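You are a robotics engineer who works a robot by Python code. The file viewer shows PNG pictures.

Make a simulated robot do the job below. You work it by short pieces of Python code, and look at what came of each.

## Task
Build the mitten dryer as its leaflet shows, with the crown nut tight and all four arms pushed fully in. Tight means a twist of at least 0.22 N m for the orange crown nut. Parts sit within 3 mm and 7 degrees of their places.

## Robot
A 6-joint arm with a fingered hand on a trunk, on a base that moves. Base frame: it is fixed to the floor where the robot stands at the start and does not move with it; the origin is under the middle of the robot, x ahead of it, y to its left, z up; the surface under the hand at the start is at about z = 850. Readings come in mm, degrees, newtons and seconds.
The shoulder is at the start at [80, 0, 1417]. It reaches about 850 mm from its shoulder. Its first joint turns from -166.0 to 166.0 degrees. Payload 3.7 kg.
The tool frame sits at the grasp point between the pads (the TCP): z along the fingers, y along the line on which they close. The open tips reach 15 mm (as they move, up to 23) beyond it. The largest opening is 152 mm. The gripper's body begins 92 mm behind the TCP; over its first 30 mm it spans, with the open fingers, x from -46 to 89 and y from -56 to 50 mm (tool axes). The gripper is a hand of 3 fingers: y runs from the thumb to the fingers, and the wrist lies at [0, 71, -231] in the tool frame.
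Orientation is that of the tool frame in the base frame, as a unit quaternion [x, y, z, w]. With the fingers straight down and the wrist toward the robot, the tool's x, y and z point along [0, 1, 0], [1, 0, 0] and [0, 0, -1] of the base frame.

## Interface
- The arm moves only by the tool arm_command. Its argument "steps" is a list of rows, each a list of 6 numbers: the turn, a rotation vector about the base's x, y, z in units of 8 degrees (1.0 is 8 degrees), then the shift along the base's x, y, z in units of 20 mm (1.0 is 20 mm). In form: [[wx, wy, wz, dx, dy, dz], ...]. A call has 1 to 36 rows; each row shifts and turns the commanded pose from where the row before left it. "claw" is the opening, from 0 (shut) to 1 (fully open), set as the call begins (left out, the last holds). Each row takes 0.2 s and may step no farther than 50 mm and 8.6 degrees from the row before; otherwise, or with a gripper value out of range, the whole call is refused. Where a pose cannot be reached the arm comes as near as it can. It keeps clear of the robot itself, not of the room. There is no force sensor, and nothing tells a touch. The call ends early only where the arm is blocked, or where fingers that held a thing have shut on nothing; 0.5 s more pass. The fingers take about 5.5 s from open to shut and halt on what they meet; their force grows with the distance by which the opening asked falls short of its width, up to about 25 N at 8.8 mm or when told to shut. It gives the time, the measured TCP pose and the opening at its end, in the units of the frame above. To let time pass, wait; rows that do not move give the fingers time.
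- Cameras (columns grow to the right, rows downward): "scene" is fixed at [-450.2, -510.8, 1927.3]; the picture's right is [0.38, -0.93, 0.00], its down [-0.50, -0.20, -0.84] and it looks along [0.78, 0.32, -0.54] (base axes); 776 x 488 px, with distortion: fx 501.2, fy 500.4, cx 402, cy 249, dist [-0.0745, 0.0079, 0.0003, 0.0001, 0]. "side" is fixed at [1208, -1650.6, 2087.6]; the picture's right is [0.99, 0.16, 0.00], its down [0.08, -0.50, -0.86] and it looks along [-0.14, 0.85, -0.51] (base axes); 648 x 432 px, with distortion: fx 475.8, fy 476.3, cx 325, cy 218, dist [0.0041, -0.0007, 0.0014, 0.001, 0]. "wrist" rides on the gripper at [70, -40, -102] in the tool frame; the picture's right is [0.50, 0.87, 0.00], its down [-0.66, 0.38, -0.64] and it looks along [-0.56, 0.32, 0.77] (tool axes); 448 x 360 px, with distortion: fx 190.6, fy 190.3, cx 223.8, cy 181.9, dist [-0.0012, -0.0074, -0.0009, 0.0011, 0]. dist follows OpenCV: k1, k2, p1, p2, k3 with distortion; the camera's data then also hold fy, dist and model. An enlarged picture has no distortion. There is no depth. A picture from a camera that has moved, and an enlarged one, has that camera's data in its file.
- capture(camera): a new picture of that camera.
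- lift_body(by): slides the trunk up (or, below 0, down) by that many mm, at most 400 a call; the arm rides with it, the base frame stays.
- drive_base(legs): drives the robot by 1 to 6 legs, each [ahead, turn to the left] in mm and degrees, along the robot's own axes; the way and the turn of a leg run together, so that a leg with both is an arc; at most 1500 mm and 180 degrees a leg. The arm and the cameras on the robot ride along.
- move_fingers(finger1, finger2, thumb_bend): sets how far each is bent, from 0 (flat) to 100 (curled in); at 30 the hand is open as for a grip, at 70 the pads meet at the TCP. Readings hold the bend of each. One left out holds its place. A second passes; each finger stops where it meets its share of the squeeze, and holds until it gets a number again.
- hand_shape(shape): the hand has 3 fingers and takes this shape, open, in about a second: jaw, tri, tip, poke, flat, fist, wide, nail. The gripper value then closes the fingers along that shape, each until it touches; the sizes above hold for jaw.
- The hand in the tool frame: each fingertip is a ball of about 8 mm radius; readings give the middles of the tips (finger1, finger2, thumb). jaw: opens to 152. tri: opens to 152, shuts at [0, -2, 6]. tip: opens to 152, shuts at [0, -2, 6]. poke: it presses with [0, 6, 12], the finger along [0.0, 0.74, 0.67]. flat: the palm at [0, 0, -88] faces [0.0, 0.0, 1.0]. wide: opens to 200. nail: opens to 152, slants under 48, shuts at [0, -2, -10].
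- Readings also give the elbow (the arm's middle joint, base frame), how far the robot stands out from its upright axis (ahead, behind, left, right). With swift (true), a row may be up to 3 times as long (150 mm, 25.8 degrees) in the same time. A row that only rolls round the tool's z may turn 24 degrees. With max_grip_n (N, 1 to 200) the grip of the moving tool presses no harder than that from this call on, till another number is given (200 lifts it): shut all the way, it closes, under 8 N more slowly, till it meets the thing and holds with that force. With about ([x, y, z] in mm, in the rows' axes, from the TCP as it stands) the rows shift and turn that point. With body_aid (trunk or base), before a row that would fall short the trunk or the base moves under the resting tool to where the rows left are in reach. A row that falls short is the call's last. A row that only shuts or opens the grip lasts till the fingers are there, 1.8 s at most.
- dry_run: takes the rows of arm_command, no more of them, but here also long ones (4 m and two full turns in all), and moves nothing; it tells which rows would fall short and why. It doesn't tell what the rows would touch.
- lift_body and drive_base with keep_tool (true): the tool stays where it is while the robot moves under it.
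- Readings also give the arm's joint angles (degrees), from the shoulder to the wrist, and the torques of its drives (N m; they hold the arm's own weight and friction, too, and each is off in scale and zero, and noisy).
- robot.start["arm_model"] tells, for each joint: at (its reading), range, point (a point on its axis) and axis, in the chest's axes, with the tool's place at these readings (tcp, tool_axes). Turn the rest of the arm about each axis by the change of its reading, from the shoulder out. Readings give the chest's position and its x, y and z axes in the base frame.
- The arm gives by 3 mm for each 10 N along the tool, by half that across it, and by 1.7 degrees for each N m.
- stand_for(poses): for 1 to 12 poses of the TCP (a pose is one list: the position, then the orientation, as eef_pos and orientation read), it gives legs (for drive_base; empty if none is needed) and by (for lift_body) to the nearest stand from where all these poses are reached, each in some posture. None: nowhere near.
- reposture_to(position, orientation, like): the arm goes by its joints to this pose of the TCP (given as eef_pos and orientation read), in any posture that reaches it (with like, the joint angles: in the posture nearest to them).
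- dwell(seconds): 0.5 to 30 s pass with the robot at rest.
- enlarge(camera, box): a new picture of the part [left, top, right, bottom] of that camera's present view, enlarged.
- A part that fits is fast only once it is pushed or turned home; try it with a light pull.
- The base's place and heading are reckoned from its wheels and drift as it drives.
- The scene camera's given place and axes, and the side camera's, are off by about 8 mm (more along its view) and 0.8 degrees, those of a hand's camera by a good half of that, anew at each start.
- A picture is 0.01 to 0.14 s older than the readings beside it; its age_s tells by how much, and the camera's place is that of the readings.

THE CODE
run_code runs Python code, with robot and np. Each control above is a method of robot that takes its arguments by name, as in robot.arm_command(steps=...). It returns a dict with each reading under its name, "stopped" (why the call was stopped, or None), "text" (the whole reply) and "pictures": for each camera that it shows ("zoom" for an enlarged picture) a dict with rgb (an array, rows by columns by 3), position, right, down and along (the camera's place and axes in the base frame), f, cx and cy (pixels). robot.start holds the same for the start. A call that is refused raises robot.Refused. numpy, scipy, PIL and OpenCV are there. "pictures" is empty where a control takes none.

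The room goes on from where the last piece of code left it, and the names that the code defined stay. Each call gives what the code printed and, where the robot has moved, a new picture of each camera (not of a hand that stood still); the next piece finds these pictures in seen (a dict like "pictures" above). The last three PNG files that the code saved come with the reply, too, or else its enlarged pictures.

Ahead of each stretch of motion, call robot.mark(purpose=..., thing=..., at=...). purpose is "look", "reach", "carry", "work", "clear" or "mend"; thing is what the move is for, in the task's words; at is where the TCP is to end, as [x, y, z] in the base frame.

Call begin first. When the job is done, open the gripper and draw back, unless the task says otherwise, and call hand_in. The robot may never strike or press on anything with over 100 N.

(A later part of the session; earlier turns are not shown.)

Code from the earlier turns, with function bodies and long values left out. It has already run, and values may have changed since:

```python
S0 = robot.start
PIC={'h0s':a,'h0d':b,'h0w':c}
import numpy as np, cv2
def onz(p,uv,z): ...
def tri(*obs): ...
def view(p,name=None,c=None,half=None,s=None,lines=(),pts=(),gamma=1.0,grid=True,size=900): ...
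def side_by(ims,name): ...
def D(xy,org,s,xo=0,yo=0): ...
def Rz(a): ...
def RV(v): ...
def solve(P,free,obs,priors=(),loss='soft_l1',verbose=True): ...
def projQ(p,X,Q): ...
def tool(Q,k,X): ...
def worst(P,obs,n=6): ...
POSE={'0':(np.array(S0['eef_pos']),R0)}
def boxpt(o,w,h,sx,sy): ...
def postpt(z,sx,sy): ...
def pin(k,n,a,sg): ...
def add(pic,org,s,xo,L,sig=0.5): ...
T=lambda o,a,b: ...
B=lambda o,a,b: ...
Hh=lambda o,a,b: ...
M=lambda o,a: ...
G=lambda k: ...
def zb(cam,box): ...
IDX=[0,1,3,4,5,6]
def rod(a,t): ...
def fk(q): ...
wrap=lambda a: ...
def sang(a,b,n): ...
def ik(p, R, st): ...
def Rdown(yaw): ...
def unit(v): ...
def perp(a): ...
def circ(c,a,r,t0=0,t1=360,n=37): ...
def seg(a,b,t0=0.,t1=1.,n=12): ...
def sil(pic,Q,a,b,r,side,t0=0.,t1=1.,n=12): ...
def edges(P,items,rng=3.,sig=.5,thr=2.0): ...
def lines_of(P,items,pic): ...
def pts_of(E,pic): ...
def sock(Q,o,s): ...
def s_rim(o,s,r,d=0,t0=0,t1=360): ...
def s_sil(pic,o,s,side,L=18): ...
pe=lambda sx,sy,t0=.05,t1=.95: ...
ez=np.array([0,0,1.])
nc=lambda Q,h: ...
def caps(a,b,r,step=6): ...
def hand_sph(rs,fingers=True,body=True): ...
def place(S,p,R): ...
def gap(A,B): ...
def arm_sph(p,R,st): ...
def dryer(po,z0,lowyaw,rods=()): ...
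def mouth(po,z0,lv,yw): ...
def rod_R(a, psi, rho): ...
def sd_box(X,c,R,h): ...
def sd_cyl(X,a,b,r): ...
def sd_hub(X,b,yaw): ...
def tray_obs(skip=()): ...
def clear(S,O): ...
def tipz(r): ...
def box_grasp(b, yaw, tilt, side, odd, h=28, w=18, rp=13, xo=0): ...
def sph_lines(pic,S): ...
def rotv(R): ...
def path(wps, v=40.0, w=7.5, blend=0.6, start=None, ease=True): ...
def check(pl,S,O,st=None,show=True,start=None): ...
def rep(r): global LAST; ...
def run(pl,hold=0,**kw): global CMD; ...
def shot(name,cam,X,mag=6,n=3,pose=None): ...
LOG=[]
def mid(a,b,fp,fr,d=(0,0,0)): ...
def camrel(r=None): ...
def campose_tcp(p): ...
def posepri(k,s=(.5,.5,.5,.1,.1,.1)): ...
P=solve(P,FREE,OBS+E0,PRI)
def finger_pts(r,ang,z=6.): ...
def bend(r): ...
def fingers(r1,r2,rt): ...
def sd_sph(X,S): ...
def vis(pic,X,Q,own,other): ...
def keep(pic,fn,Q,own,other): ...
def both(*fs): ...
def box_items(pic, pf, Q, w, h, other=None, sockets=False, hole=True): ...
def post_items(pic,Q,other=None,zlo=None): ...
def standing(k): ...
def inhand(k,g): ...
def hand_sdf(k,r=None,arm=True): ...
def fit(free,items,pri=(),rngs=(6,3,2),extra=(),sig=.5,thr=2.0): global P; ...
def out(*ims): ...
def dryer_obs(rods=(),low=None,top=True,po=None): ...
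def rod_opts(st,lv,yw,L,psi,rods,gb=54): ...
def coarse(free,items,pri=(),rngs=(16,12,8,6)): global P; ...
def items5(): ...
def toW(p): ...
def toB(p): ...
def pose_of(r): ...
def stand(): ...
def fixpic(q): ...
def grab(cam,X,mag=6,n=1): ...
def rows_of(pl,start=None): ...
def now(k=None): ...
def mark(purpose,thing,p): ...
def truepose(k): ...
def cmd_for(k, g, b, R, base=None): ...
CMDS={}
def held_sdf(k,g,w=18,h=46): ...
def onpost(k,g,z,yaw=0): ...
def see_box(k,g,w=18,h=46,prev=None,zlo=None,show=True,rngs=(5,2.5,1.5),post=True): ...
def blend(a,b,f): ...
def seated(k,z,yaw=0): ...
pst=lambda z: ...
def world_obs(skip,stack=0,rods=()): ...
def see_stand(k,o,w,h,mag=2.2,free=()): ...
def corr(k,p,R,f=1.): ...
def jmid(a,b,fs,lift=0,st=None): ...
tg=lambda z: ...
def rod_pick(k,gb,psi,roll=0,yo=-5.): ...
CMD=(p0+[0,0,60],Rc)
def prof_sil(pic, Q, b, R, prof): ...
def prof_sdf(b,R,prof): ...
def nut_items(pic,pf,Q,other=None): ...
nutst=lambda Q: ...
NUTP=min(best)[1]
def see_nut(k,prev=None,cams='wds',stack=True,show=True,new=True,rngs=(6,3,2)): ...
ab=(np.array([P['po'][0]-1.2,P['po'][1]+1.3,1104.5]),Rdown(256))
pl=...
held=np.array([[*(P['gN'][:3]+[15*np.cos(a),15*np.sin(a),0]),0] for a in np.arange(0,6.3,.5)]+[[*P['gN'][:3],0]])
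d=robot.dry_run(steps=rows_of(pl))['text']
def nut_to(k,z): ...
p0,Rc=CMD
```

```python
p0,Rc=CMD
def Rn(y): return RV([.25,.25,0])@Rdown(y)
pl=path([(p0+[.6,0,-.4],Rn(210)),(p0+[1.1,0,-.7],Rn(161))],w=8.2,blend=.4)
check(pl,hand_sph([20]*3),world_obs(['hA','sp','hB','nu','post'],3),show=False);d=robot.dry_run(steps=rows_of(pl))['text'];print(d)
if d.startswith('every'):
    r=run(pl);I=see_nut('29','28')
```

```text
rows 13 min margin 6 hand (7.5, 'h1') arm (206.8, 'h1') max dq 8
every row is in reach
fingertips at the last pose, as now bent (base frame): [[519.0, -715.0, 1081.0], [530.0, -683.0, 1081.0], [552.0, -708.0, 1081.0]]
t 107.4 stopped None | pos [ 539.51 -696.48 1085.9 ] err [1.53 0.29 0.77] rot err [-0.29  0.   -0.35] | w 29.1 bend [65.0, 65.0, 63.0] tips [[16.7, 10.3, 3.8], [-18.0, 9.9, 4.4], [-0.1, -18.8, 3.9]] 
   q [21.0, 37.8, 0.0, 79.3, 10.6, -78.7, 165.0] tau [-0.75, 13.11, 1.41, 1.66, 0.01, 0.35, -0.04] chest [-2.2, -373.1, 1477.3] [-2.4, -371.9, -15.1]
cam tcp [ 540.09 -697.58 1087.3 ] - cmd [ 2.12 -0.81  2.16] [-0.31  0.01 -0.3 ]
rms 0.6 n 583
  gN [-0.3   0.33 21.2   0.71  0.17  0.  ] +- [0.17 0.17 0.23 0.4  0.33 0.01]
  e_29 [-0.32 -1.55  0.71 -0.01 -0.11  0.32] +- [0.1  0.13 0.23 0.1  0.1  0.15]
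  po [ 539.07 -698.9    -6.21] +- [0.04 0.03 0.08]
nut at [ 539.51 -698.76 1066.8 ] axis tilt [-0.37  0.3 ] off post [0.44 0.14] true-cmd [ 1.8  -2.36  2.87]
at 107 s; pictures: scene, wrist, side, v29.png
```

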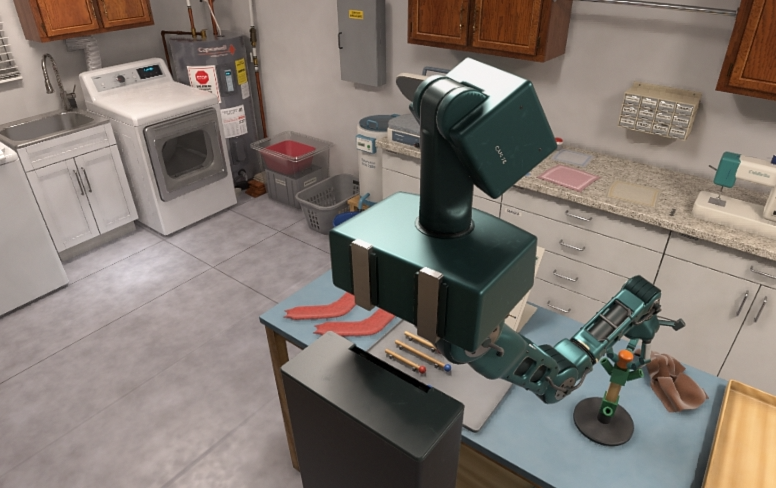

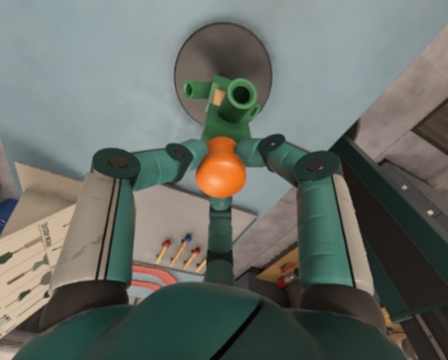

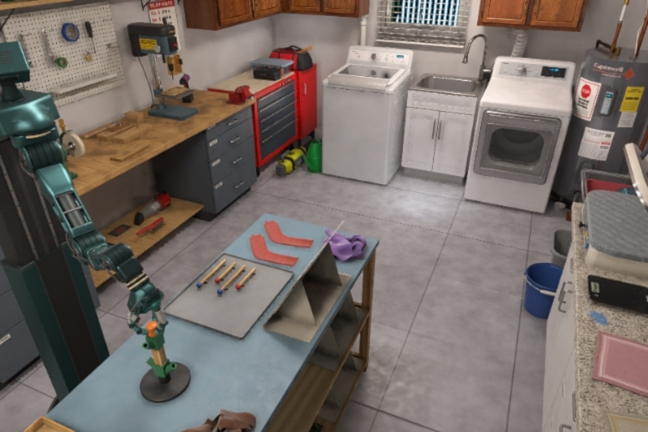

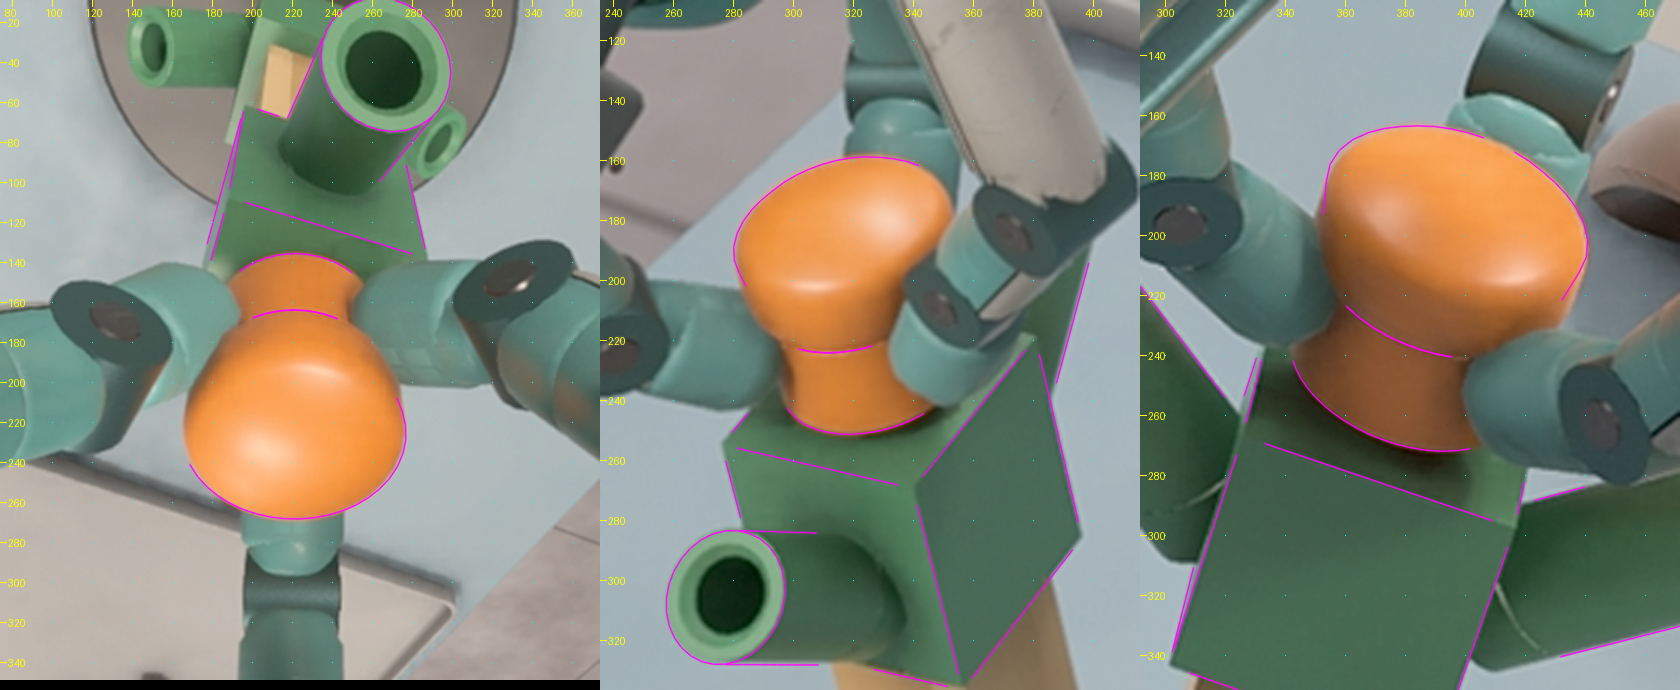

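```python
P['zN']=1066.8;nutup=lambda Q:(np.array([Q['po'][0]+.3,Q['po'][1]+.1,Q['zN']]),np.eye(3))
def nut_z(k,show=False,new=True):
    global P
    if new:
        POSE[k]=campose_tcp(fixpic(robot.capture(camera='wrist')['pictures']['wrist']));P['e_'+k]=np.array([-.5,-1,.5,0,0,0]);CMDS[k]=CMD
        shot('d'+k,'side',[*P['po'][:2],1030],6,2);shot('s'+k,'scene',[*P['po'][:2],1030],6,2)
    hs=hand_sdf(k);ns=prof_sdf(*nutup(P),[(15,0)]+NUTP);I=[]
    for c in 'ds': I+=nut_items(c+k,nutup,P,hs)+box_items(c+k,seated('B','zB',90),P,18,46,both(hs,ns),True,False)
    for g in (4,2): P=solve(P,['zN','po'],edges(P,I,g,.5,1.5),verbose=False)
    print('  nut z %.2f'%P['zN'],'post',P['po'],'tcp z',POSE[k][0][2].round(1),'rot err',rotv(POSE[k][1]@CMDS[k][1].T))
    if show: out(*[view(PIC[c+k],c=[*P['po'][:2],1065],half=(100,115),s=3,gamma=.7,lines=lines_of(P,I,c+k)) for c in 'ds'])
nut_z('28',new=False);nut_z('29',new=False)
def roll(angs,d0=(0,0,0),d1=(0,0,0),**kw):
    p,R=CMD;pl=[(p,R)]
    for i,a in enumerate(angs):
        p=p+(np.array(d0) if i==0 else 0)+(np.array(d1) if i==len(angs)-1 else 0);R=R@Rz(a);pl.append((p,R))
    return run(pl,**kw)
NS=[1]
def cycle(press=1.3):
    zt=P['zN']+21.8;xy=np.array([537.5,-696.9])
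    r=roll([-7,-18,-23,-23,-18,-7],d0=[*(xy-[.5,0]-CMD[0][:2]),zt-CMD[0][2]],claw=0.27)
    if r['stopped']: return r
    r=roll([6,12,15,15,15,15,12,6],d0=[.4,0,-press],d1=[.3,0,0],claw=0.12);NS[0]+=1;nut_z('n%d'%NS[0]);return r
for i in range(2):
    r=cycle()
    if r['stopped']: break
nut_z('n%d'%NS[0],True,False)
```

```text
nut z 1067.20 post [ 539.07 -698.9    -6.25] tcp z 1088.0 rot err [ 0.03 -0.58 -0.15]
  nut z 1066.91 post [ 539.06 -698.88   -6.17] tcp z 1087.3 rot err [-0.31  0.01 -0.3 ]
t 110.1 stopped None | pos [ 539.71 -698.48 1088.7 ] err [ 2.71 -1.58 -0.01] rot err [ 0.28 -0.66  0.26] | w 40.6 bend [59.0, 60.0, 59.0] tips [[25.3, 13.9, 5.2], [-23.7, 13.9, 6.3], [-0.9, -28.0, 5.8]] 
   q [25.7, 63.5, 0.0, 26.0, 37.0, -107.1, 67.7] tau [0.02, 17.07, 0.63, 3.51, 0.75, 0.0, -0.05] chest [-2.2, -372.7, 1477.3] [-2.4, -371.9, -15.1]
t 112.7 stopped None | pos [ 539.31 -696.88 1086.8 ] err [ 1.61  0.02 -0.61] rot err [-0.32 -0.16 -0.  ] | w 30.3 bend [65.0, 65.0, 62.0] tips [[16.9, 10.2, 4.4], [-17.1, 10.0, 4.3], [0.0, -20.1, 5.2]] 
   q [21.1, 37.6, 0.0, 79.8, 10.9, -78.9, 164.7] tau [0.2, 17.26, 0.16, 5.35, 0.07, 1.4, -0.08] chest [-2.3, -371.9, 1475.8] [-2.4, -371.9, -15.1]
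  nut z 1066.57 post [ 539.03 -698.86   -6.2 ] tcp z 1086.8 rot err [-0.27 -0.17 -0.09]
t 115.4 stopped None | pos [ 538.21 -698.38 1087.4 ] err [ 1.21 -1.48 -0.97] rot err [-0.26 -0.36 -0.09] | w 40.7 bend [59.0, 60.0, 59.0] tips [[24.8, 14.3, 6.1], [-23.9, 14.1, 6.1], [-0.3, -28.7, 6.1]] 
   q [25.6, 62.4, 0.0, 28.3, 36.9, -107.7, 68.6] tau [0.13, 17.58, 1.28, 2.93, 0.83, 0.09, -0.07] chest [-1.9, -373.1, 1476.8] [-2.4, -371.9, -15.1]
t 118.2 stopped None | pos [ 538.31 -697.68 1085.2 ] err [ 0.61 -0.78 -1.87] rot err [-0.01  0.2  -0.42] | w 29.6 bend [65.0, 65.0, 62.0] tips [[16.8, 10.5, 4.4], [-16.6, 10.0, 4.8], [-0.7, -19.6, 4.4]] 
   q [21.0, 37.7, 0.0, 79.5, 10.7, -78.9, 165.1] tau [-0.99, 18.41, 0.67, 5.69, 0.24, 1.8, -0.15] chest [-1.8, -373.0, 1476.8] [-2.4, -371.9, -15.1]
  nut z 1066.30 post [ 539.26 -698.87   -6.18] tcp z 1084.8 rot err [-0.19  0.02 -0.51]
  nut z 1066.29 post [ 539.26 -698.87   -6.18] tcp z 1084.8 rot err [-0.19  0.02 -0.51]
at 118 s; pictures: scene, wrist, side, v30.png
```

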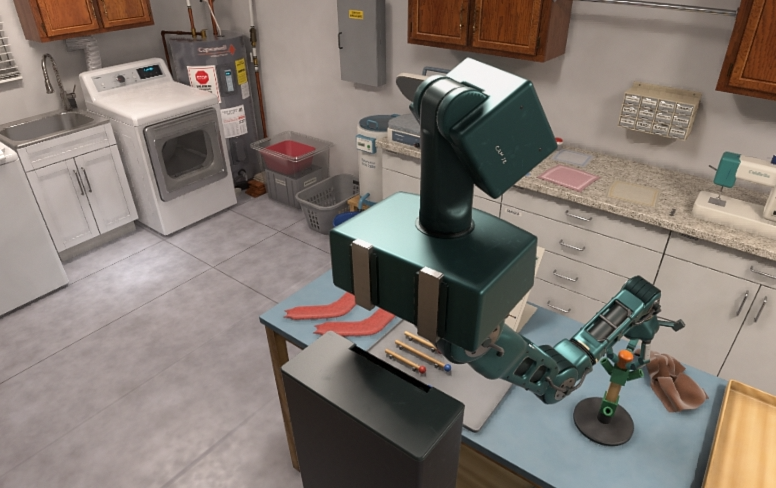

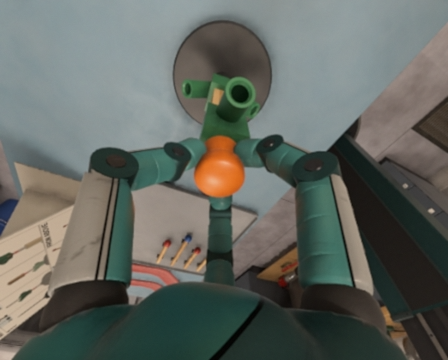

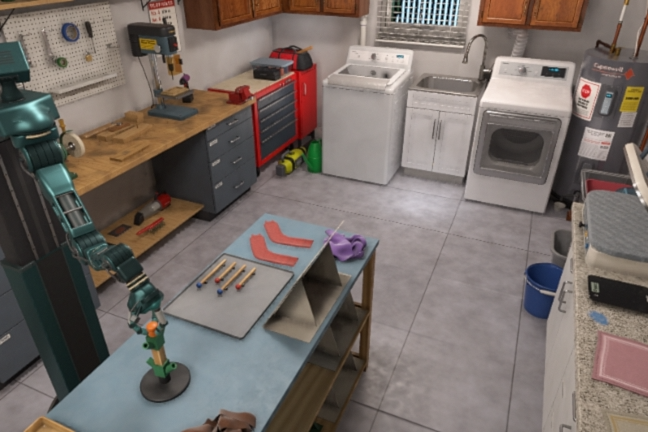

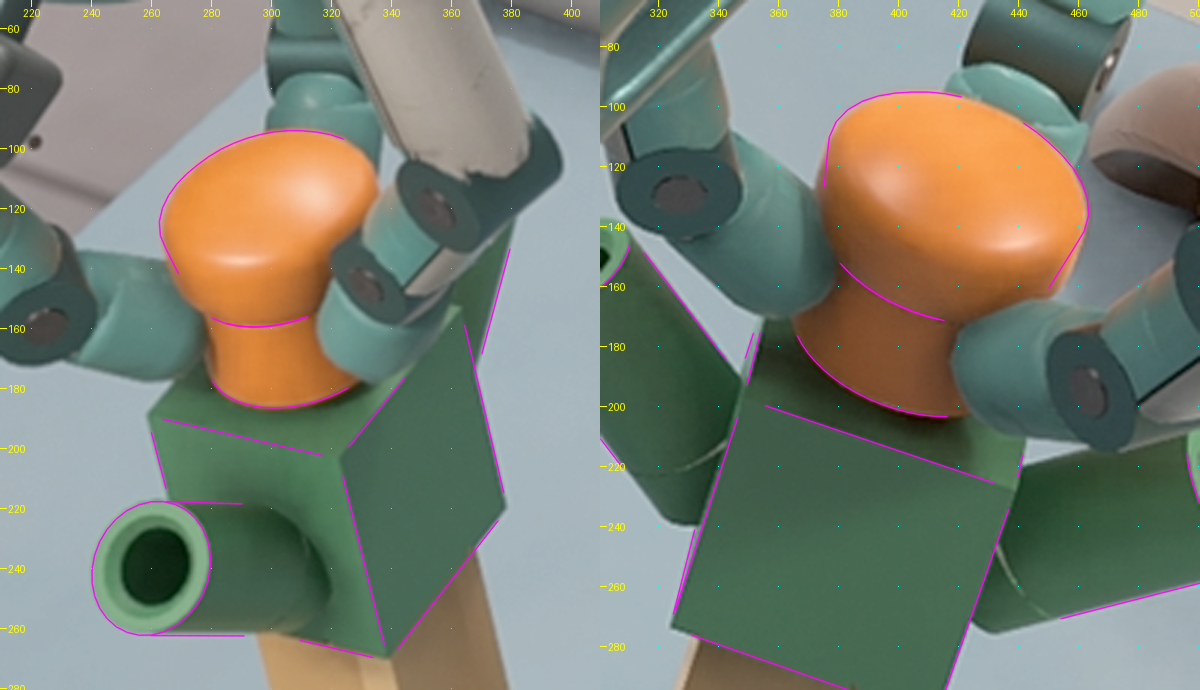

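```python
for i in range(6):
    z0=P['zN'];r=cycle(3.4)
    if r['stopped'] or P['zN']<1062.9 or z0-P['zN']<.12 or abs(P['po'][2]+6.2)>1.5 or np.hypot(P['po'][0]-539.1,P['po'][1]+698.9)>1.5: break
nut_z('n%d'%NS[0],True,False)
```

```text
t 121.0 stopped None | pos [ 537.41 -697.79 1089.2 ] err [ 0.41 -0.89  1.11] rot err [-0.05 -0.5   0.02] | w 42.2 bend [59.0, 60.0, 59.0] tips [[24.5, 13.3, 5.6], [-24.2, 13.5, 6.1], [0.7, -29.6, 5.8]] 
   q [25.7, 61.7, 0.0, 30.0, 37.3, -108.4, 69.2] tau [-1.55, 17.04, 0.84, 3.2, 0.93, -0.21, -0.07] chest [-1.9, -373.2, 1476.8] [-2.4, -371.9, -15.1]
t 123.7 stopped None | pos [ 540.51 -697.28 1086.6 ] err [ 2.81 -0.38  1.91] rot err [-0.61  0.06 -0.26] | w 29.7 bend [64.0, 65.0, 63.0] tips [[16.4, 10.0, 5.3], [-17.1, 10.1, 4.0], [0.0, -19.5, 3.3]] 
   q [20.9, 37.6, 0.0, 79.4, 10.5, -78.5, 164.8] tau [0.61, 14.11, 1.32, 3.55, -0.25, 1.03, -0.17] chest [-2.4, -370.6, 1477.2] [-2.4, -371.9, -15.1]
  nut z 1065.91 post [ 539.03 -698.86   -6.2 ] tcp z 1086.4 rot err [-0.65 -0.09 -0.06]
t 126.4 stopped None | pos [ 539.11 -696.18 1088.4 ] err [2.11 0.72 0.69] rot err [-0.3  -0.71  0.15] | w 39.7 bend [59.0, 60.0, 59.0] tips [[25.0, 13.1, 5.2], [-24.0, 14.3, 5.5], [0.3, -28.3, 6.5]] 
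   q [25.7, 61.9, 0.0, 29.4, 37.1, -108.1, 68.8] tau [-0.4, 17.87, 0.63, 2.88, 0.84, -0.06, -0.02] chest [-1.8, -372.1, 1476.5] [-2.4, -371.9, -15.1]
t 129.3 stopped None | pos [ 539.31 -697.18 1086.  ] err [ 1.61 -0.28  1.69] rot err [-0.36  0.1  -0.26] | w 26.2 bend [64.0, 65.0, 63.0] tips [[16.5, 10.0, 4.9], [-15.8, 8.7, 5.5], [0.8, -19.5, 4.7]] 
   q [21.0, 37.7, 0.0, 79.3, 10.6, -78.6, 164.9] tau [0.15, 14.71, 1.12, 3.87, -0.21, 1.11, -0.22] chest [-2.3, -370.8, 1476.9] [-2.4, -371.9, -15.1]
  nut z 1065.60 post [ 539.05 -698.87   -6.23] tcp z 1086.7 rot err [-0.27  0.1  -0.23]
t 132.0 stopped None | pos [ 539.61 -698.28 1087.5 ] err [ 2.61 -1.38  0.1 ] rot err [-0.16 -0.49 -0.21] | w 42.6 bend [59.0, 59.0, 59.0] tips [[25.2, 14.1, 5.4], [-24.9, 15.2, 5.7], [0.0, -28.4, 6.0]] 
   q [25.6, 61.9, 0.0, 29.4, 37.1, -108.0, 69.0] tau [-0.72, 18.17, 0.79, 2.65, 0.8, 0.04, -0.16] chest [-1.3, -372.1, 1477.5] [-2.4, -371.9, -15.1]
t 134.7 stopped None | pos [ 538.41 -697.58 1085.  ] err [ 0.71 -0.68  1.  ] rot err [-0.38 -0.06 -0.16] | w 31.0 bend [65.0, 65.0, 62.0] tips [[16.2, 9.2, 3.7], [-16.9, 10.7, 3.7], [0.6, -19.7, 3.8]] 
   q [21.1, 37.5, 0.0, 79.3, 10.9, -78.4, 164.7] tau [0.66, 14.92, 0.34, 3.78, -0.09, 0.68, -0.28] chest [-3.7, -371.3, 1476.4] [-2.4, -371.9, -15.1]
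  nut z 1065.27 post [ 539.03 -698.85   -6.19] tcp z 1084.3 rot err [-0.4  -0.1  -0.18]
t 137.5 stopped None | pos [ 537.31 -697.79 1086.  ] err [ 0.31 -0.89 -1.07] rot err [-0.26 -0.36 -0.21] | w 42.2 bend [59.0, 60.0, 59.0] tips [[24.5, 13.7, 5.6], [-24.6, 13.9, 6.6], [0.2, -29.1, 6.1]] 
   q [25.6, 62.1, 0.0, 28.7, 36.9, -107.8, 68.8] tau [-0.41, 18.03, 1.19, 3.37, 0.81, -0.04, -0.07] chest [-2.4, -373.0, 1476.9] [-2.4, -371.9, -15.1]
t 140.2 stopped None | pos [ 539.71 -698.18 1083.8 ] err [ 2.01 -1.28  0.13] rot err [-0.3   0.42 -0.41] | w 30.1 bend [64.0, 65.0, 62.0] tips [[16.8, 10.1, 5.4], [-17.4, 10.5, 4.8], [0.3, -20.3, 4.6]] 
   q [20.9, 37.9, 0.0, 78.7, 10.4, -78.5, 164.9] tau [0.12, 16.6, 0.8, 4.27, -0.16, 1.15, -0.13] chest [-2.2, -371.3, 1477.4] [-2.4, -371.9, -15.1]
  nut z 1064.82 post [ 539.03 -698.86   -6.23] tcp z 1085.1 rot err [-0.19  0.35 -0.37]
t 142.8 stopped None | pos [ 537.71 -698.09 1086.3 ] err [ 0.71 -1.19 -0.32] rot err [-0.02 -0.28  0.02] | w 41.5 bend [60.0, 60.0, 59.0] tips [[23.9, 14.2, 6.2], [-24.4, 13.8, 5.9], [-0.6, -28.2, 6.0]] 
   q [25.6, 62.2, 0.0, 28.4, 37.1, -107.8, 68.8] tau [-0.57, 17.13, 0.98, 3.04, 0.79, 0.05, -0.03] chest [-1.7, -372.9, 1478.0] [-2.4, -371.9, -15.1]
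t 145.5 stopped None | pos [ 539.71 -696.18 1084.2 ] err [2.01 0.72 0.98] rot err [-0.32 -0.16 -0.1 ] | w 30.0 bend [64.0, 65.0, 62.0] tips [[17.6, 9.7, 5.1], [-16.6, 9.0, 3.6], [0.4, -19.5, 4.4]] 
   q [20.9, 37.6, 0.0, 79.2, 10.8, -78.4, 164.7] tau [0.66, 14.45, 0.49, 3.43, -0.25, 0.78, -0.18] chest [-2.9, -372.6, 1477.7] [-2.4, -371.9, -15.1]
  nut z 1064.61 post [ 539.04 -698.86   -6.21] tcp z 1084.5 rot err [-0.39 -0.09 -0.03]
t 148.2 stopped None | pos [ 539.61 -697.78 1086.7 ] err [ 2.61 -0.88  0.29] rot err [-0.28 -0.48 -0.09] | w 40.4 bend [59.0, 59.0, 59.0] tips [[24.8, 13.1, 5.9], [-24.9, 14.1, 6.3], [0.3, -28.4, 5.9]] 
   q [25.6, 61.9, 0.0, 29.0, 37.0, -107.8, 68.8] tau [-0.27, 18.12, 1.74, 3.04, 0.8, -0.1, -0.06] chest [-1.2, -371.7, 1476.0] [-2.4, -371.9, -15.1]
t 151.1 stopped None | pos [ 537.81 -698.69 1083.3 ] err [ 0.11 -1.79  0.29] rot err [-0.04  0.04 -0.26] | w 26.5 bend [65.0, 64.0, 63.0] tips [[15.7, 9.1, 5.3], [-17.3, 10.5, 5.0], [-0.1, -20.1, 5.0]] 
   q [21.0, 37.7, 0.0, 79.0, 10.7, -78.5, 164.8] tau [-0.99, 14.88, 0.89, 3.2, 0.56, 0.87, 0.0] chest [-2.6, -373.3, 1476.8] [-2.4, -371.9, -15.1]
  nut z 1064.30 post [ 539.03 -698.86   -6.19] tcp z 1084.6 rot err [-0.2  -0.03 -0.22]
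  nut z 1064.30 post [ 539.03 -698.86   -6.19] tcp z 1084.6 rot err [-0.2  -0.03 -0.22]
at 151 s; pictures: scene, wrist, side, v31.png
```

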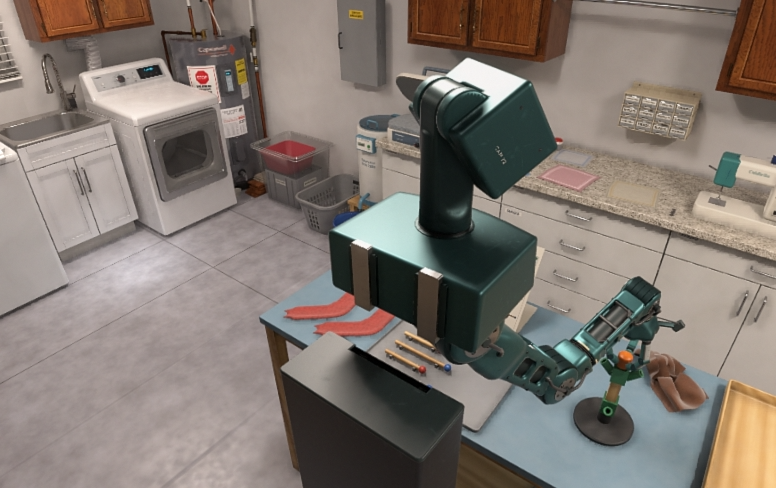

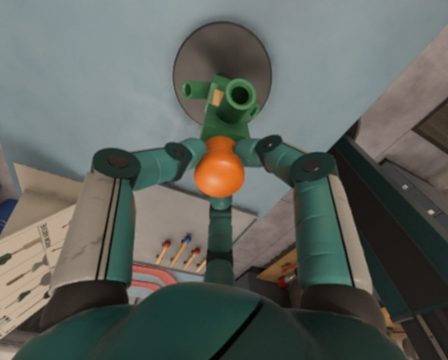

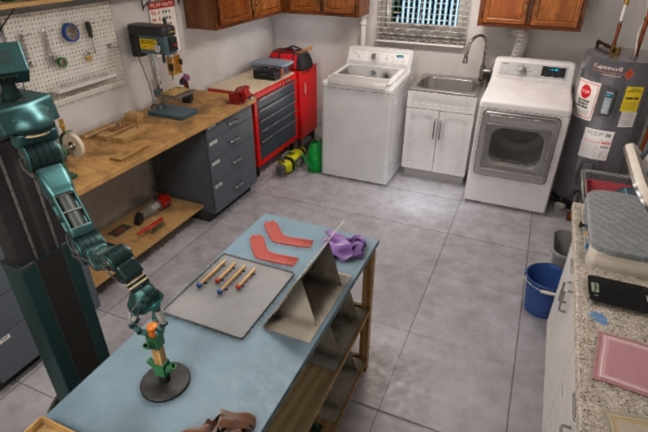

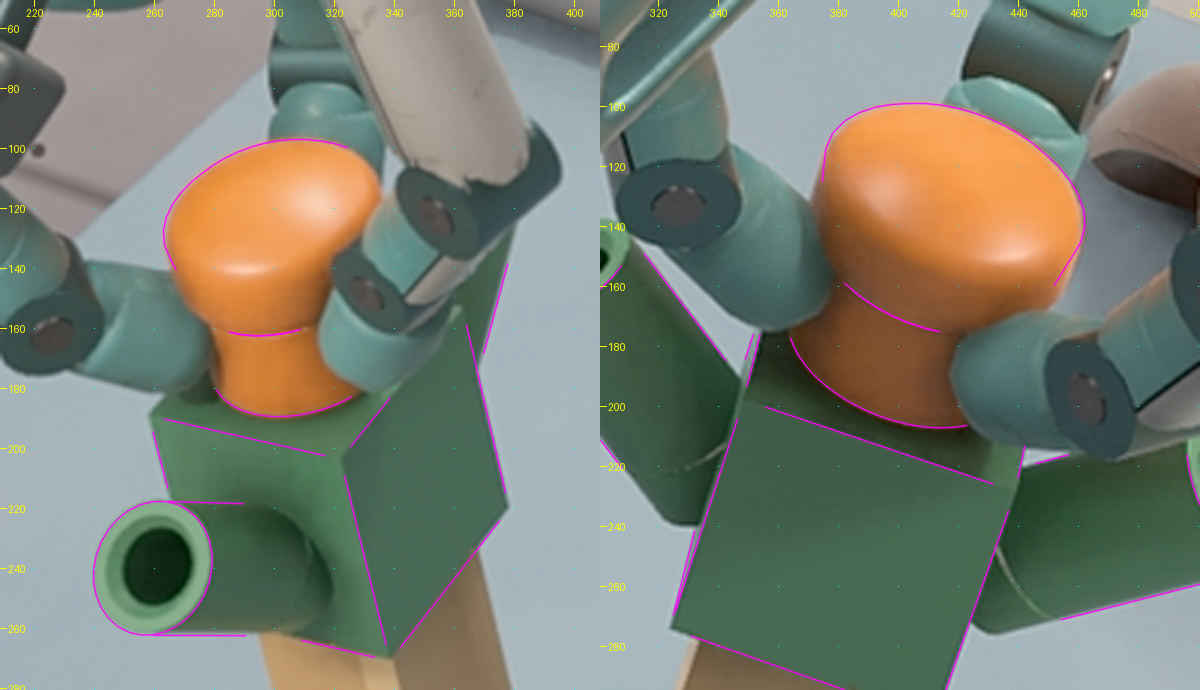

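```python
for i in range(5):
    z0=P['zN'];r=cycle(3.4)
    if r['stopped'] or P['zN']<1062.8 or z0-P['zN']<.12 or abs(P['po'][2]+6.2)>1.5 or np.hypot(P['po'][0]-539.1,P['po'][1]+698.9)>1.5: break
nut_z('n%d'%NS[0],True,False)
```

```text
t 153.7 stopped None | pos [ 538.21 -697.28 1086.4 ] err [ 1.21 -0.38  0.3 ] rot err [-0.3  -0.71  0.02] | w 41.1 bend [59.0, 59.0, 59.0] tips [[25.1, 15.0, 5.7], [-25.0, 14.4, 6.3], [-0.1, -27.9, 5.9]] 
   q [25.6, 61.7, 0.0, 29.4, 37.0, -107.8, 68.7] tau [-0.67, 16.78, 0.53, 3.26, 0.79, 0.07, -0.13] chest [-1.3, -372.8, 1477.8] [-2.4, -371.9, -15.1]
t 156.4 stopped None | pos [ 539.31 -698.08 1084.  ] err [ 1.61 -1.18  1.3 ] rot err [-0.72  0.4  -0.25] | w 29.5 bend [65.0, 65.0, 63.0] tips [[17.9, 10.1, 4.6], [-17.5, 9.8, 4.3], [0.5, -18.7, 3.7]] 
   q [20.8, 37.6, 0.0, 79.1, 10.2, -78.4, 164.7] tau [-0.2, 15.04, 0.94, 3.84, 0.24, 0.71, -0.01] chest [-1.6, -372.5, 1477.8] [-2.4, -371.9, -15.1]
  nut z 1063.85 post [ 539.03 -698.85   -6.2 ] tcp z 1085.6 rot err [-0.71  0.26 -0.14]
t 159.2 stopped None | pos [ 539.21 -697.18 1084.6 ] err [ 2.21 -0.28 -1.05] rot err [-0.17 -0.6   0.26] | w 40.5 bend [60.0, 59.0, 59.0] tips [[24.1, 14.2, 5.6], [-24.9, 14.0, 6.0], [0.0, -28.4, 6.1]] 
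   q [25.6, 62.7, 0.0, 27.1, 36.7, -107.0, 67.9] tau [-0.6, 17.93, 1.39, 2.8, 0.81, -0.23, -0.05] chest [-1.5, -372.9, 1477.8] [-2.4, -371.9, -15.1]
t 161.8 stopped None | pos [ 540.21 -696.28 1084.1 ] err [2.51 0.62 1.85] rot err [-0.56  0.38 -0.09] | w 30.6 bend [65.0, 65.0, 62.0] tips [[17.2, 10.5, 3.5], [-15.8, 8.7, 4.8], [0.3, -20.0, 3.9]] 
   q [20.9, 37.6, 0.0, 79.0, 10.4, -78.3, 164.6] tau [0.6, 14.9, 0.77, 3.33, -0.11, 1.06, -0.22] chest [-2.4, -371.3, 1476.4] [-2.4, -371.9, -15.1]
  nut z 1063.60 post [ 539.04 -698.84   -6.17] tcp z 1083.7 rot err [-0.65  0.2  -0.12]
t 164.7 stopped None | pos [ 538.41 -697.78 1086.5 ] err [ 1.41 -0.88  1.1 ] rot err [-0.15 -0.38  0.02] | w 42.1 bend [60.0, 59.0, 59.0] tips [[25.0, 14.0, 5.9], [-25.4, 14.3, 6.9], [0.7, -29.3, 6.4]] 
   q [25.6, 62.9, 0.0, 26.7, 36.7, -107.0, 67.9] tau [-0.44, 17.61, 0.52, 3.01, 0.81, -0.06, -0.14] chest [-2.2, -372.9, 1476.3] [-2.4, -371.9, -15.1]
t 167.4 stopped None | pos [ 538.21 -698.78 1083.  ] err [ 0.51 -1.88  1.  ] rot err [-0.17  0.23 -0.26] | w 31.4 bend [65.0, 65.0, 62.0] tips [[16.6, 10.6, 4.0], [-17.4, 9.9, 4.2], [-0.1, -20.2, 3.7]] 
   q [20.9, 37.7, 0.0, 78.6, 10.6, -78.2, 164.8] tau [-0.78, 15.94, 0.34, 4.18, 0.43, 1.27, -0.09] chest [-2.8, -371.5, 1477.7] [-2.4, -371.9, -15.1]
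  nut z 1063.29 post [ 539.05 -698.86   -6.18] tcp z 1084.0 rot err [-0.27  0.25 -0.25]
t 169.8 stopped None | pos [ 538.81 -697.48 1085.  ] err [ 1.81 -0.58 -0.09] rot err [-0.52 -0.57 -0.09] | w 41.8 bend [60.0, 59.0, 59.0] tips [[25.0, 14.1, 5.9], [-24.9, 14.4, 5.6], [0.0, -28.1, 6.7]] 
   q [25.5, 61.7, 0.0, 29.2, 36.8, -107.6, 68.7] tau [-0.42, 18.05, 0.78, 3.09, 0.89, -0.07, 0.02] chest [-1.7, -372.7, 1477.8] [-2.4, -371.9, -15.1]
t 172.5 stopped None | pos [ 539.71 -698.28 1081.3 ] err [ 2.01 -1.38 -0.39] rot err [-0.28  0.58 -0.09] | w 29.5 bend [65.0, 65.0, 63.0] tips [[17.5, 9.7, 3.9], [-16.8, 10.1, 4.5], [0.2, -20.1, 3.5]] 
   q [20.9, 37.7, 0.0, 78.8, 10.4, -78.5, 164.7] tau [0.45, 14.8, 0.99, 3.15, -0.18, 0.47, -0.15] chest [-1.2, -372.3, 1477.8] [-2.4, -371.9, -15.1]
  nut z 1062.94 post [ 539.05 -698.86   -6.21] tcp z 1083.2 rot err [-0.38  0.56 -0.17]
t 175.2 stopped None | pos [ 538.61 -699.08 1085.  ] err [ 1.61 -2.18  0.26] rot err [-0.52 -0.57 -0.21] | w 40.1 bend [60.0, 60.0, 59.0] tips [[24.6, 14.4, 5.8], [-24.2, 13.6, 5.8], [0.5, -28.3, 5.5]] 
   q [25.6, 61.5, 0.0, 29.7, 36.8, -107.8, 68.9] tau [-1.34, 17.29, 0.61, 2.99, 0.84, -0.06, -0.06] chest [-1.7, -372.8, 1477.8] [-2.4, -371.9, -15.1]
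t 178.0 stopped None | pos [ 539.71 -695.68 1081.8 ] err [2.01 1.22 0.46] rot err [-0.4   0.35 -0.35] | w 31.1 bend [65.0, 66.0, 62.0] tips [[17.2, 9.5, 4.3], [-16.3, 8.7, 3.0], [0.3, -19.6, 4.1]] 
   q [20.8, 37.6, 0.0, 78.8, 10.3, -78.3, 165.0] tau [1.13, 16.52, 0.76, 4.25, -0.24, 1.82, -0.33] chest [-2.4, -371.1, 1477.3] [-2.4, -371.9, -15.1]
  nut z 1062.60 post [ 539.06 -698.95   -6.19] tcp z 1082.0 rot err [-0.38  0.53 -0.4 ]
  nut z 1062.60 post [ 539.06 -698.94   -6.2 ] tcp z 1082.0 rot err [-0.38  0.53 -0.4 ]
at 178 s; pictures: scene, wrist, side, v32.png
```

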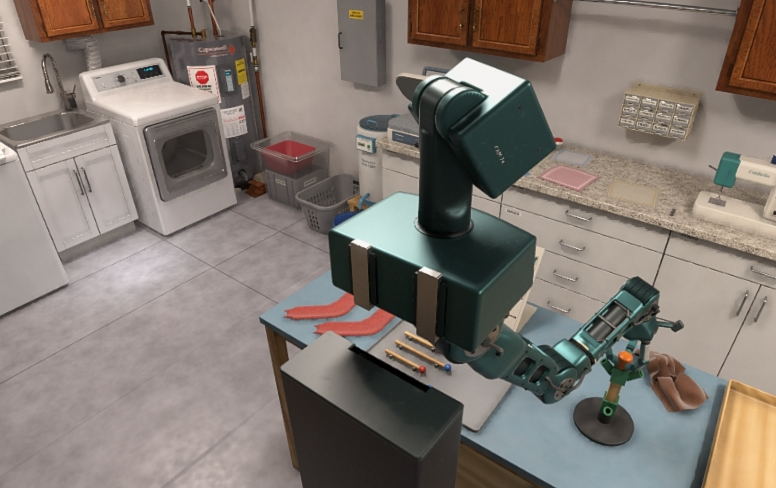

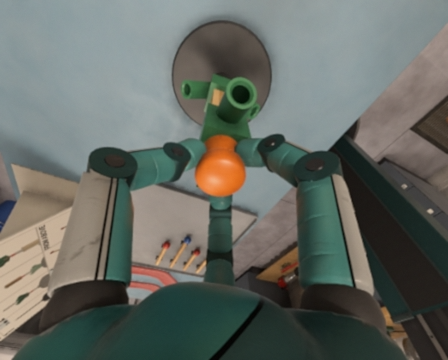

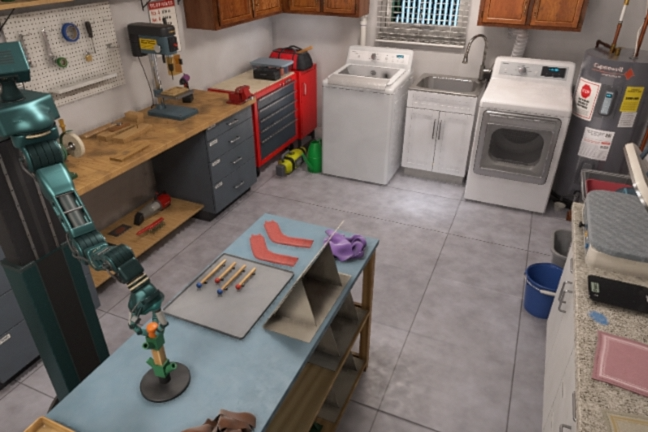

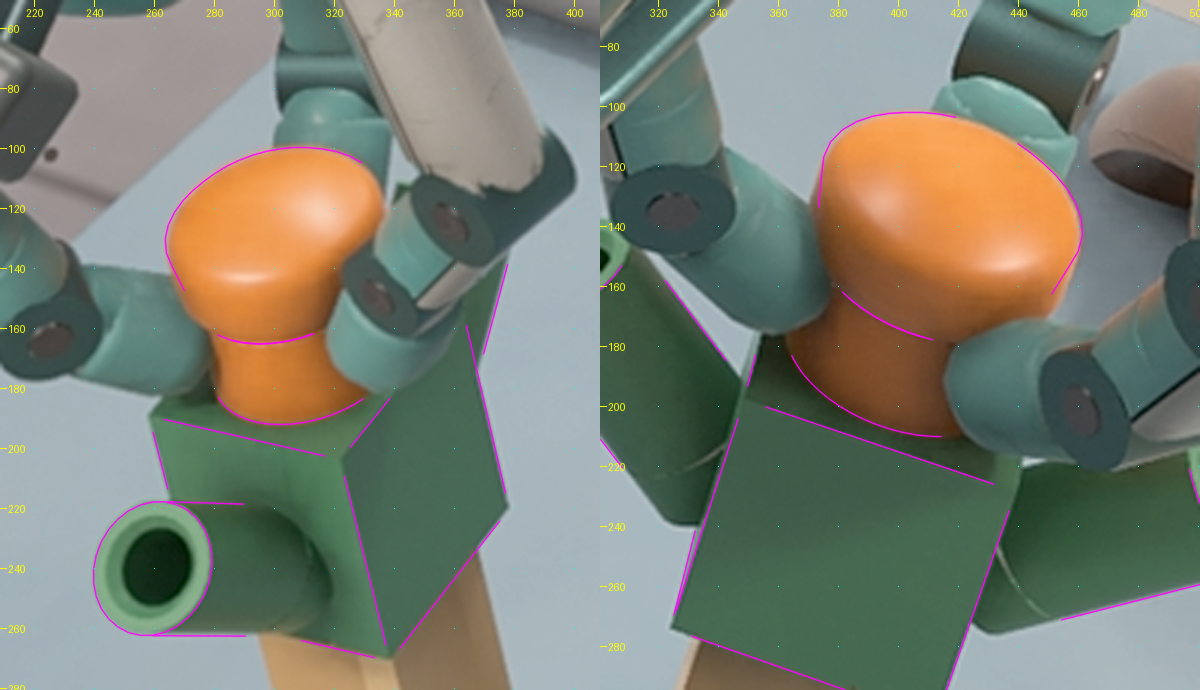

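```python
def regs(q):
    p,R,pts,axs=fk(q);g=np.array([0,0,1.]);Y=np.zeros((6,15));ua=unit(pts[3]-pts[1]);fa=axs[4]
    for r_,j in enumerate(IDX):
        Y[r_,r_]=1
        if j==0: continue
        for c in range(3): Y[r_,6+c]=axs[j]@np.cross(R[:,c],g)
        if j<=3: Y[r_,9]=axs[j]@np.cross(fa,g);Y[r_,10]=axs[j]@np.cross(np.cross(axs[3],fa),g)
        if j==1: Y[r_,11]=axs[j]@np.cross(ua,g);Y[r_,12]=axs[j]@np.cross(np.cross(axs[3],ua),g)
        if j<=4: Y[r_,13]=axs[j]@np.cross(axs[5],g)*.0
    return Y
def tauv(r): return np.array(r['joint torques'])[IDX]
freeL=[S0]+[l for c,l in LOG if l['width']>39 or 10<l['time_s']<46 or 62<l['time_s']<65 or 84<l['time_s']<86 or 101<l['time_s']<102]
A=np.vstack([regs(np.array(l['joint angles'])) for l in freeL]);y=np.concatenate([tauv(l) for l in freeL]);SG=np.array([.45,.45,.25,.07,.08,.05]);w=np.tile(1/SG,len(freeL))
TH=np.linalg.lstsq(A*w[:,None],y*w,rcond=None)[0];SG=(y-A@TH).reshape(-1,6).std(0);print(len(freeL),TH,SG)
def wrench(rs,pt=(0,0,5),show=True):
    # what the hand exerts on the world, world axes
    rs=rs if isinstance(rs,list) else [rs];q=np.mean([r['joint angles'] for r in rs],0);p,R,pts,axs=fk(q);p=p+R@pt
    J=np.array([np.r_[np.cross(axs[j],p-pts[j])/1000,axs[j]] for j in IDX]);t=np.mean([tauv(r) for r in rs],0)-regs(q)@TH
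    s=SG*np.sqrt(1/len(rs)+.05);C=np.linalg.inv(J.T@np.diag(s**-2)@J+np.diag(np.array([30,30,30,.25,.25,1.])**-2));x=C@J.T@(t/s**2);H=Rz(stand()[3])
    if show: print('   force',H@x[:3],'moment',H@x[3:],'+-',np.sqrt(np.diag(C)))
    return H@x[:3],H@x[3:]
for c,l in LOG:
    if l['time_s']>103 and l['width']<35: print(l['time_s'],end='');wrench(l)
```

```text
36 [-0.39  2.27  0.72  0.24  0.11 -0.03  0.03 -0.62  1.    2.59 -0.36 14.34 -0.84  0.    0.  ] [0.47 0.45 0.27 0.07 0.1  0.05]
103.5   force [-0.97 -1.72  0.71] moment [ 0.13 -0.12  0.06] +- [1.03 0.75 0.7  0.18 0.23 0.09]
104.5   force [-2.25 -1.08 -1.26] moment [ 0.03 -0.09 -0.03] +- [1.03 0.75 0.71 0.18 0.23 0.09]
107.4   force [ 1.16 -0.63 -4.69] moment [ 0.    0.42 -0.15] +- [1.05 0.78 0.78 0.18 0.22 0.09]
112.7   force [ 0.69 -1.59  3.89] moment [-0.08  0.   -0.19] +- [1.05 0.78 0.78 0.18 0.22 0.09]
118.2   force [ 3.05 -1.49  4.45] moment [-0.21  0.16 -0.13] +- [1.05 0.78 0.78 0.18 0.22 0.09]
123.7   force [ 0.33 -2.32 -1.91] moment [-0.1   0.01 -0.19] +- [1.05 0.78 0.78 0.18 0.22 0.09]
129.3   force [ 0.69 -2.03 -0.96] moment [-0.18  0.07 -0.15] +- [1.05 0.78 0.78 0.18 0.22 0.09]
134.7   force [-1.09 -1.7   0.37] moment [0.03 0.05 0.05] +- [1.05 0.78 0.78 0.18 0.22 0.09]
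140.2   force [ 0.98 -2.04  1.66] moment [-0.07  0.22 -0.22] +- [1.05 0.77 0.78 0.18 0.22 0.08]
145.5   force [-0.41 -2.03 -1.07] moment [-0.03  0.1  -0.14] +- [1.05 0.78 0.78 0.18 0.22 0.09]
151.1   force [ 2.08 -0.23 -1.34] moment [0.08 0.16 0.01] +- [1.05 0.78 0.78 0.18 0.22 0.09]
156.4   force [-0.13 -0.23  0.61] moment [ 0.01  0.07 -0.1 ] +- [1.05 0.78 0.78 0.18 0.22 0.09]
161.8   force [ 1.1  -2.83 -1.66] moment [ 0.07  0.11 -0.05] +- [1.05 0.78 0.78 0.18 0.22 0.09]
167.4   force [ 2.36 -0.97  0.43] moment [-0.02  0.08 -0.01] +- [1.05 0.77 0.78 0.18 0.22 0.09]
172.5   force [-0.9  -1.39 -0.36] moment [ 0.05  0.23 -0.1 ] +- [1.05 0.77 0.78 0.18 0.22 0.08]
178.0   force [ 2.83 -4.93 -0.47] moment [ 0.07  0.03 -0.06] +- [1.05 0.77 0.78 0.18 0.22 0.08]
at 178 s; pictures: none, as the robot has not moved
```

```python
def heading(): return np.degrees(np.arctan2(CMD[1][1,1],CMD[1][0,1]))%360
def windup():
    zt=P['zN']+21.8;xy=np.array([537.5,-696.9]);tot=257-heading()
    return roll(list(-tot*np.array([7,18,23,23,18,7])/96),d0=[*(xy-[.5,0]-CMD[0][:2]),zt-CMD[0][2]],claw=0.27)
r=windup()
for i,angs in enumerate([[6,14,14,8],[8,12,7],[8,12,7]]):
    r=roll(angs,d0=[.2,0,-3.6 if i==0 else -.1],claw=0.12);NS[0]+=1;nut_z('n%d'%NS[0]);F,Mo=wrench(r);print('heading',heading())
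    if r['stopped'] or Mo[2]<-.35 or abs(P['po'][2]+6.2)>1.5: break
nut_z('n%d'%NS[0],True,False)
```

```text
t 180.5 stopped None | pos [ 539.11 -697.68 1083.8 ] err [ 2.11 -0.78 -0.6 ] rot err [-0.29 -0.59  0.26] | w 40.6 bend [62.0, 63.0, 60.0] tips [[21.3, 12.3, 5.0], [-20.8, 11.7, 4.2], [-0.1, -25.0, 4.0]] 
   q [25.6, 62.3, 0.0, 27.8, 36.6, -107.2, 67.9] tau [0.07, 18.15, 0.47, 3.01, 0.77, -0.03, -0.03] chest [-2.1, -372.3, 1477.4] [-2.4, -371.9, -15.1]
t 182.3 stopped None | pos [ 538.11 -698.38 1082.3 ] err [ 0.91 -1.48  1.5 ] rot err [-0.46 -0.4  -0.16] | w 28.9 bend [65.0, 65.0, 62.0] tips [[16.4, 8.7, 4.9], [-17.1, 9.8, 3.7], [-0.6, -20.0, 4.7]] 
   q [26.1, 45.9, 0.0, 62.1, 38.6, -94.8, 112.2] tau [-1.03, 14.13, 0.7, 3.52, 0.75, 0.16, 0.11] chest [-2.2, -372.8, 1477.5] [-2.4, -371.9, -15.1]
  nut z 1062.36 post [ 538.95 -698.8    -6.05] tcp z 1081.8 rot err [-0.45 -0.37 -0.27]
   force [-0.94  1.8  -0.91] moment [-0.24 -0.04 -0.15] +- [1.03 0.77 0.73 0.19 0.22 0.09]
heading 214.99975675181466
t 183.6 stopped None | pos [ 538.01 -698.08 1082.2 ] err [ 0.61 -1.18  1.5 ] rot err [-0.52  0.14 -0.01] | w 28.9 bend [65.0, 65.0, 62.0] tips [[16.4, 8.7, 4.9], [-17.1, 9.8, 3.7], [-0.6, -20.0, 4.7]] 
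   q [24.2, 40.5, 0.0, 72.9, 27.8, -84.7, 137.4] tau [0.2, 13.41, 0.94, 3.07, 0.72, 0.67, -0.03] chest [-3.1, -372.5, 1476.5] [-2.4, -371.9, -15.1]
  nut z 1062.27 post [ 538.97 -698.8    -6.04] tcp z 1083.0 rot err [-0.67  0.12  0.07]
   force [ 0.24 -0.45 -2.94] moment [ 0.15 -0.24  0.01] +- [1.04 0.77 0.76 0.18 0.22 0.09]
heading 188.00009449269103
t 185.0 stopped None | pos [ 538.01 -697.88 1082.2 ] err [ 0.41 -0.98  1.6 ] rot err [-0.29  0.   -0.1 ] | w 28.6 bend [65.0, 65.0, 62.0] tips [[16.4, 8.7, 4.9], [-17.6, 10.7, 4.7], [-0.6, -20.0, 4.7]] 
   q [21.0, 37.5, 0.0, 78.8, 10.7, -78.1, 164.7] tau [-0.24, 14.12, 0.68, 3.49, 0.23, 0.97, -0.03] chest [-3.6, -372.2, 1476.5] [-2.4, -371.9, -15.1]
  nut z 1062.27 post [ 539.06 -698.9    -7.08] tcp z 1083.3 rot err [-0.26  0.14 -0.12]
   force [ 1.12 -0.93 -1.83] moment [-0.03 -0.   -0.12] +- [1.05 0.78 0.78 0.18 0.22 0.09]
heading 160.9999999949621
  nut z 1062.26 post [ 539.06 -698.91   -7.09] tcp z 1083.3 rot err [-0.26  0.14 -0.12]
at 185 s; pictures: scene, wrist, side, v33.png
```

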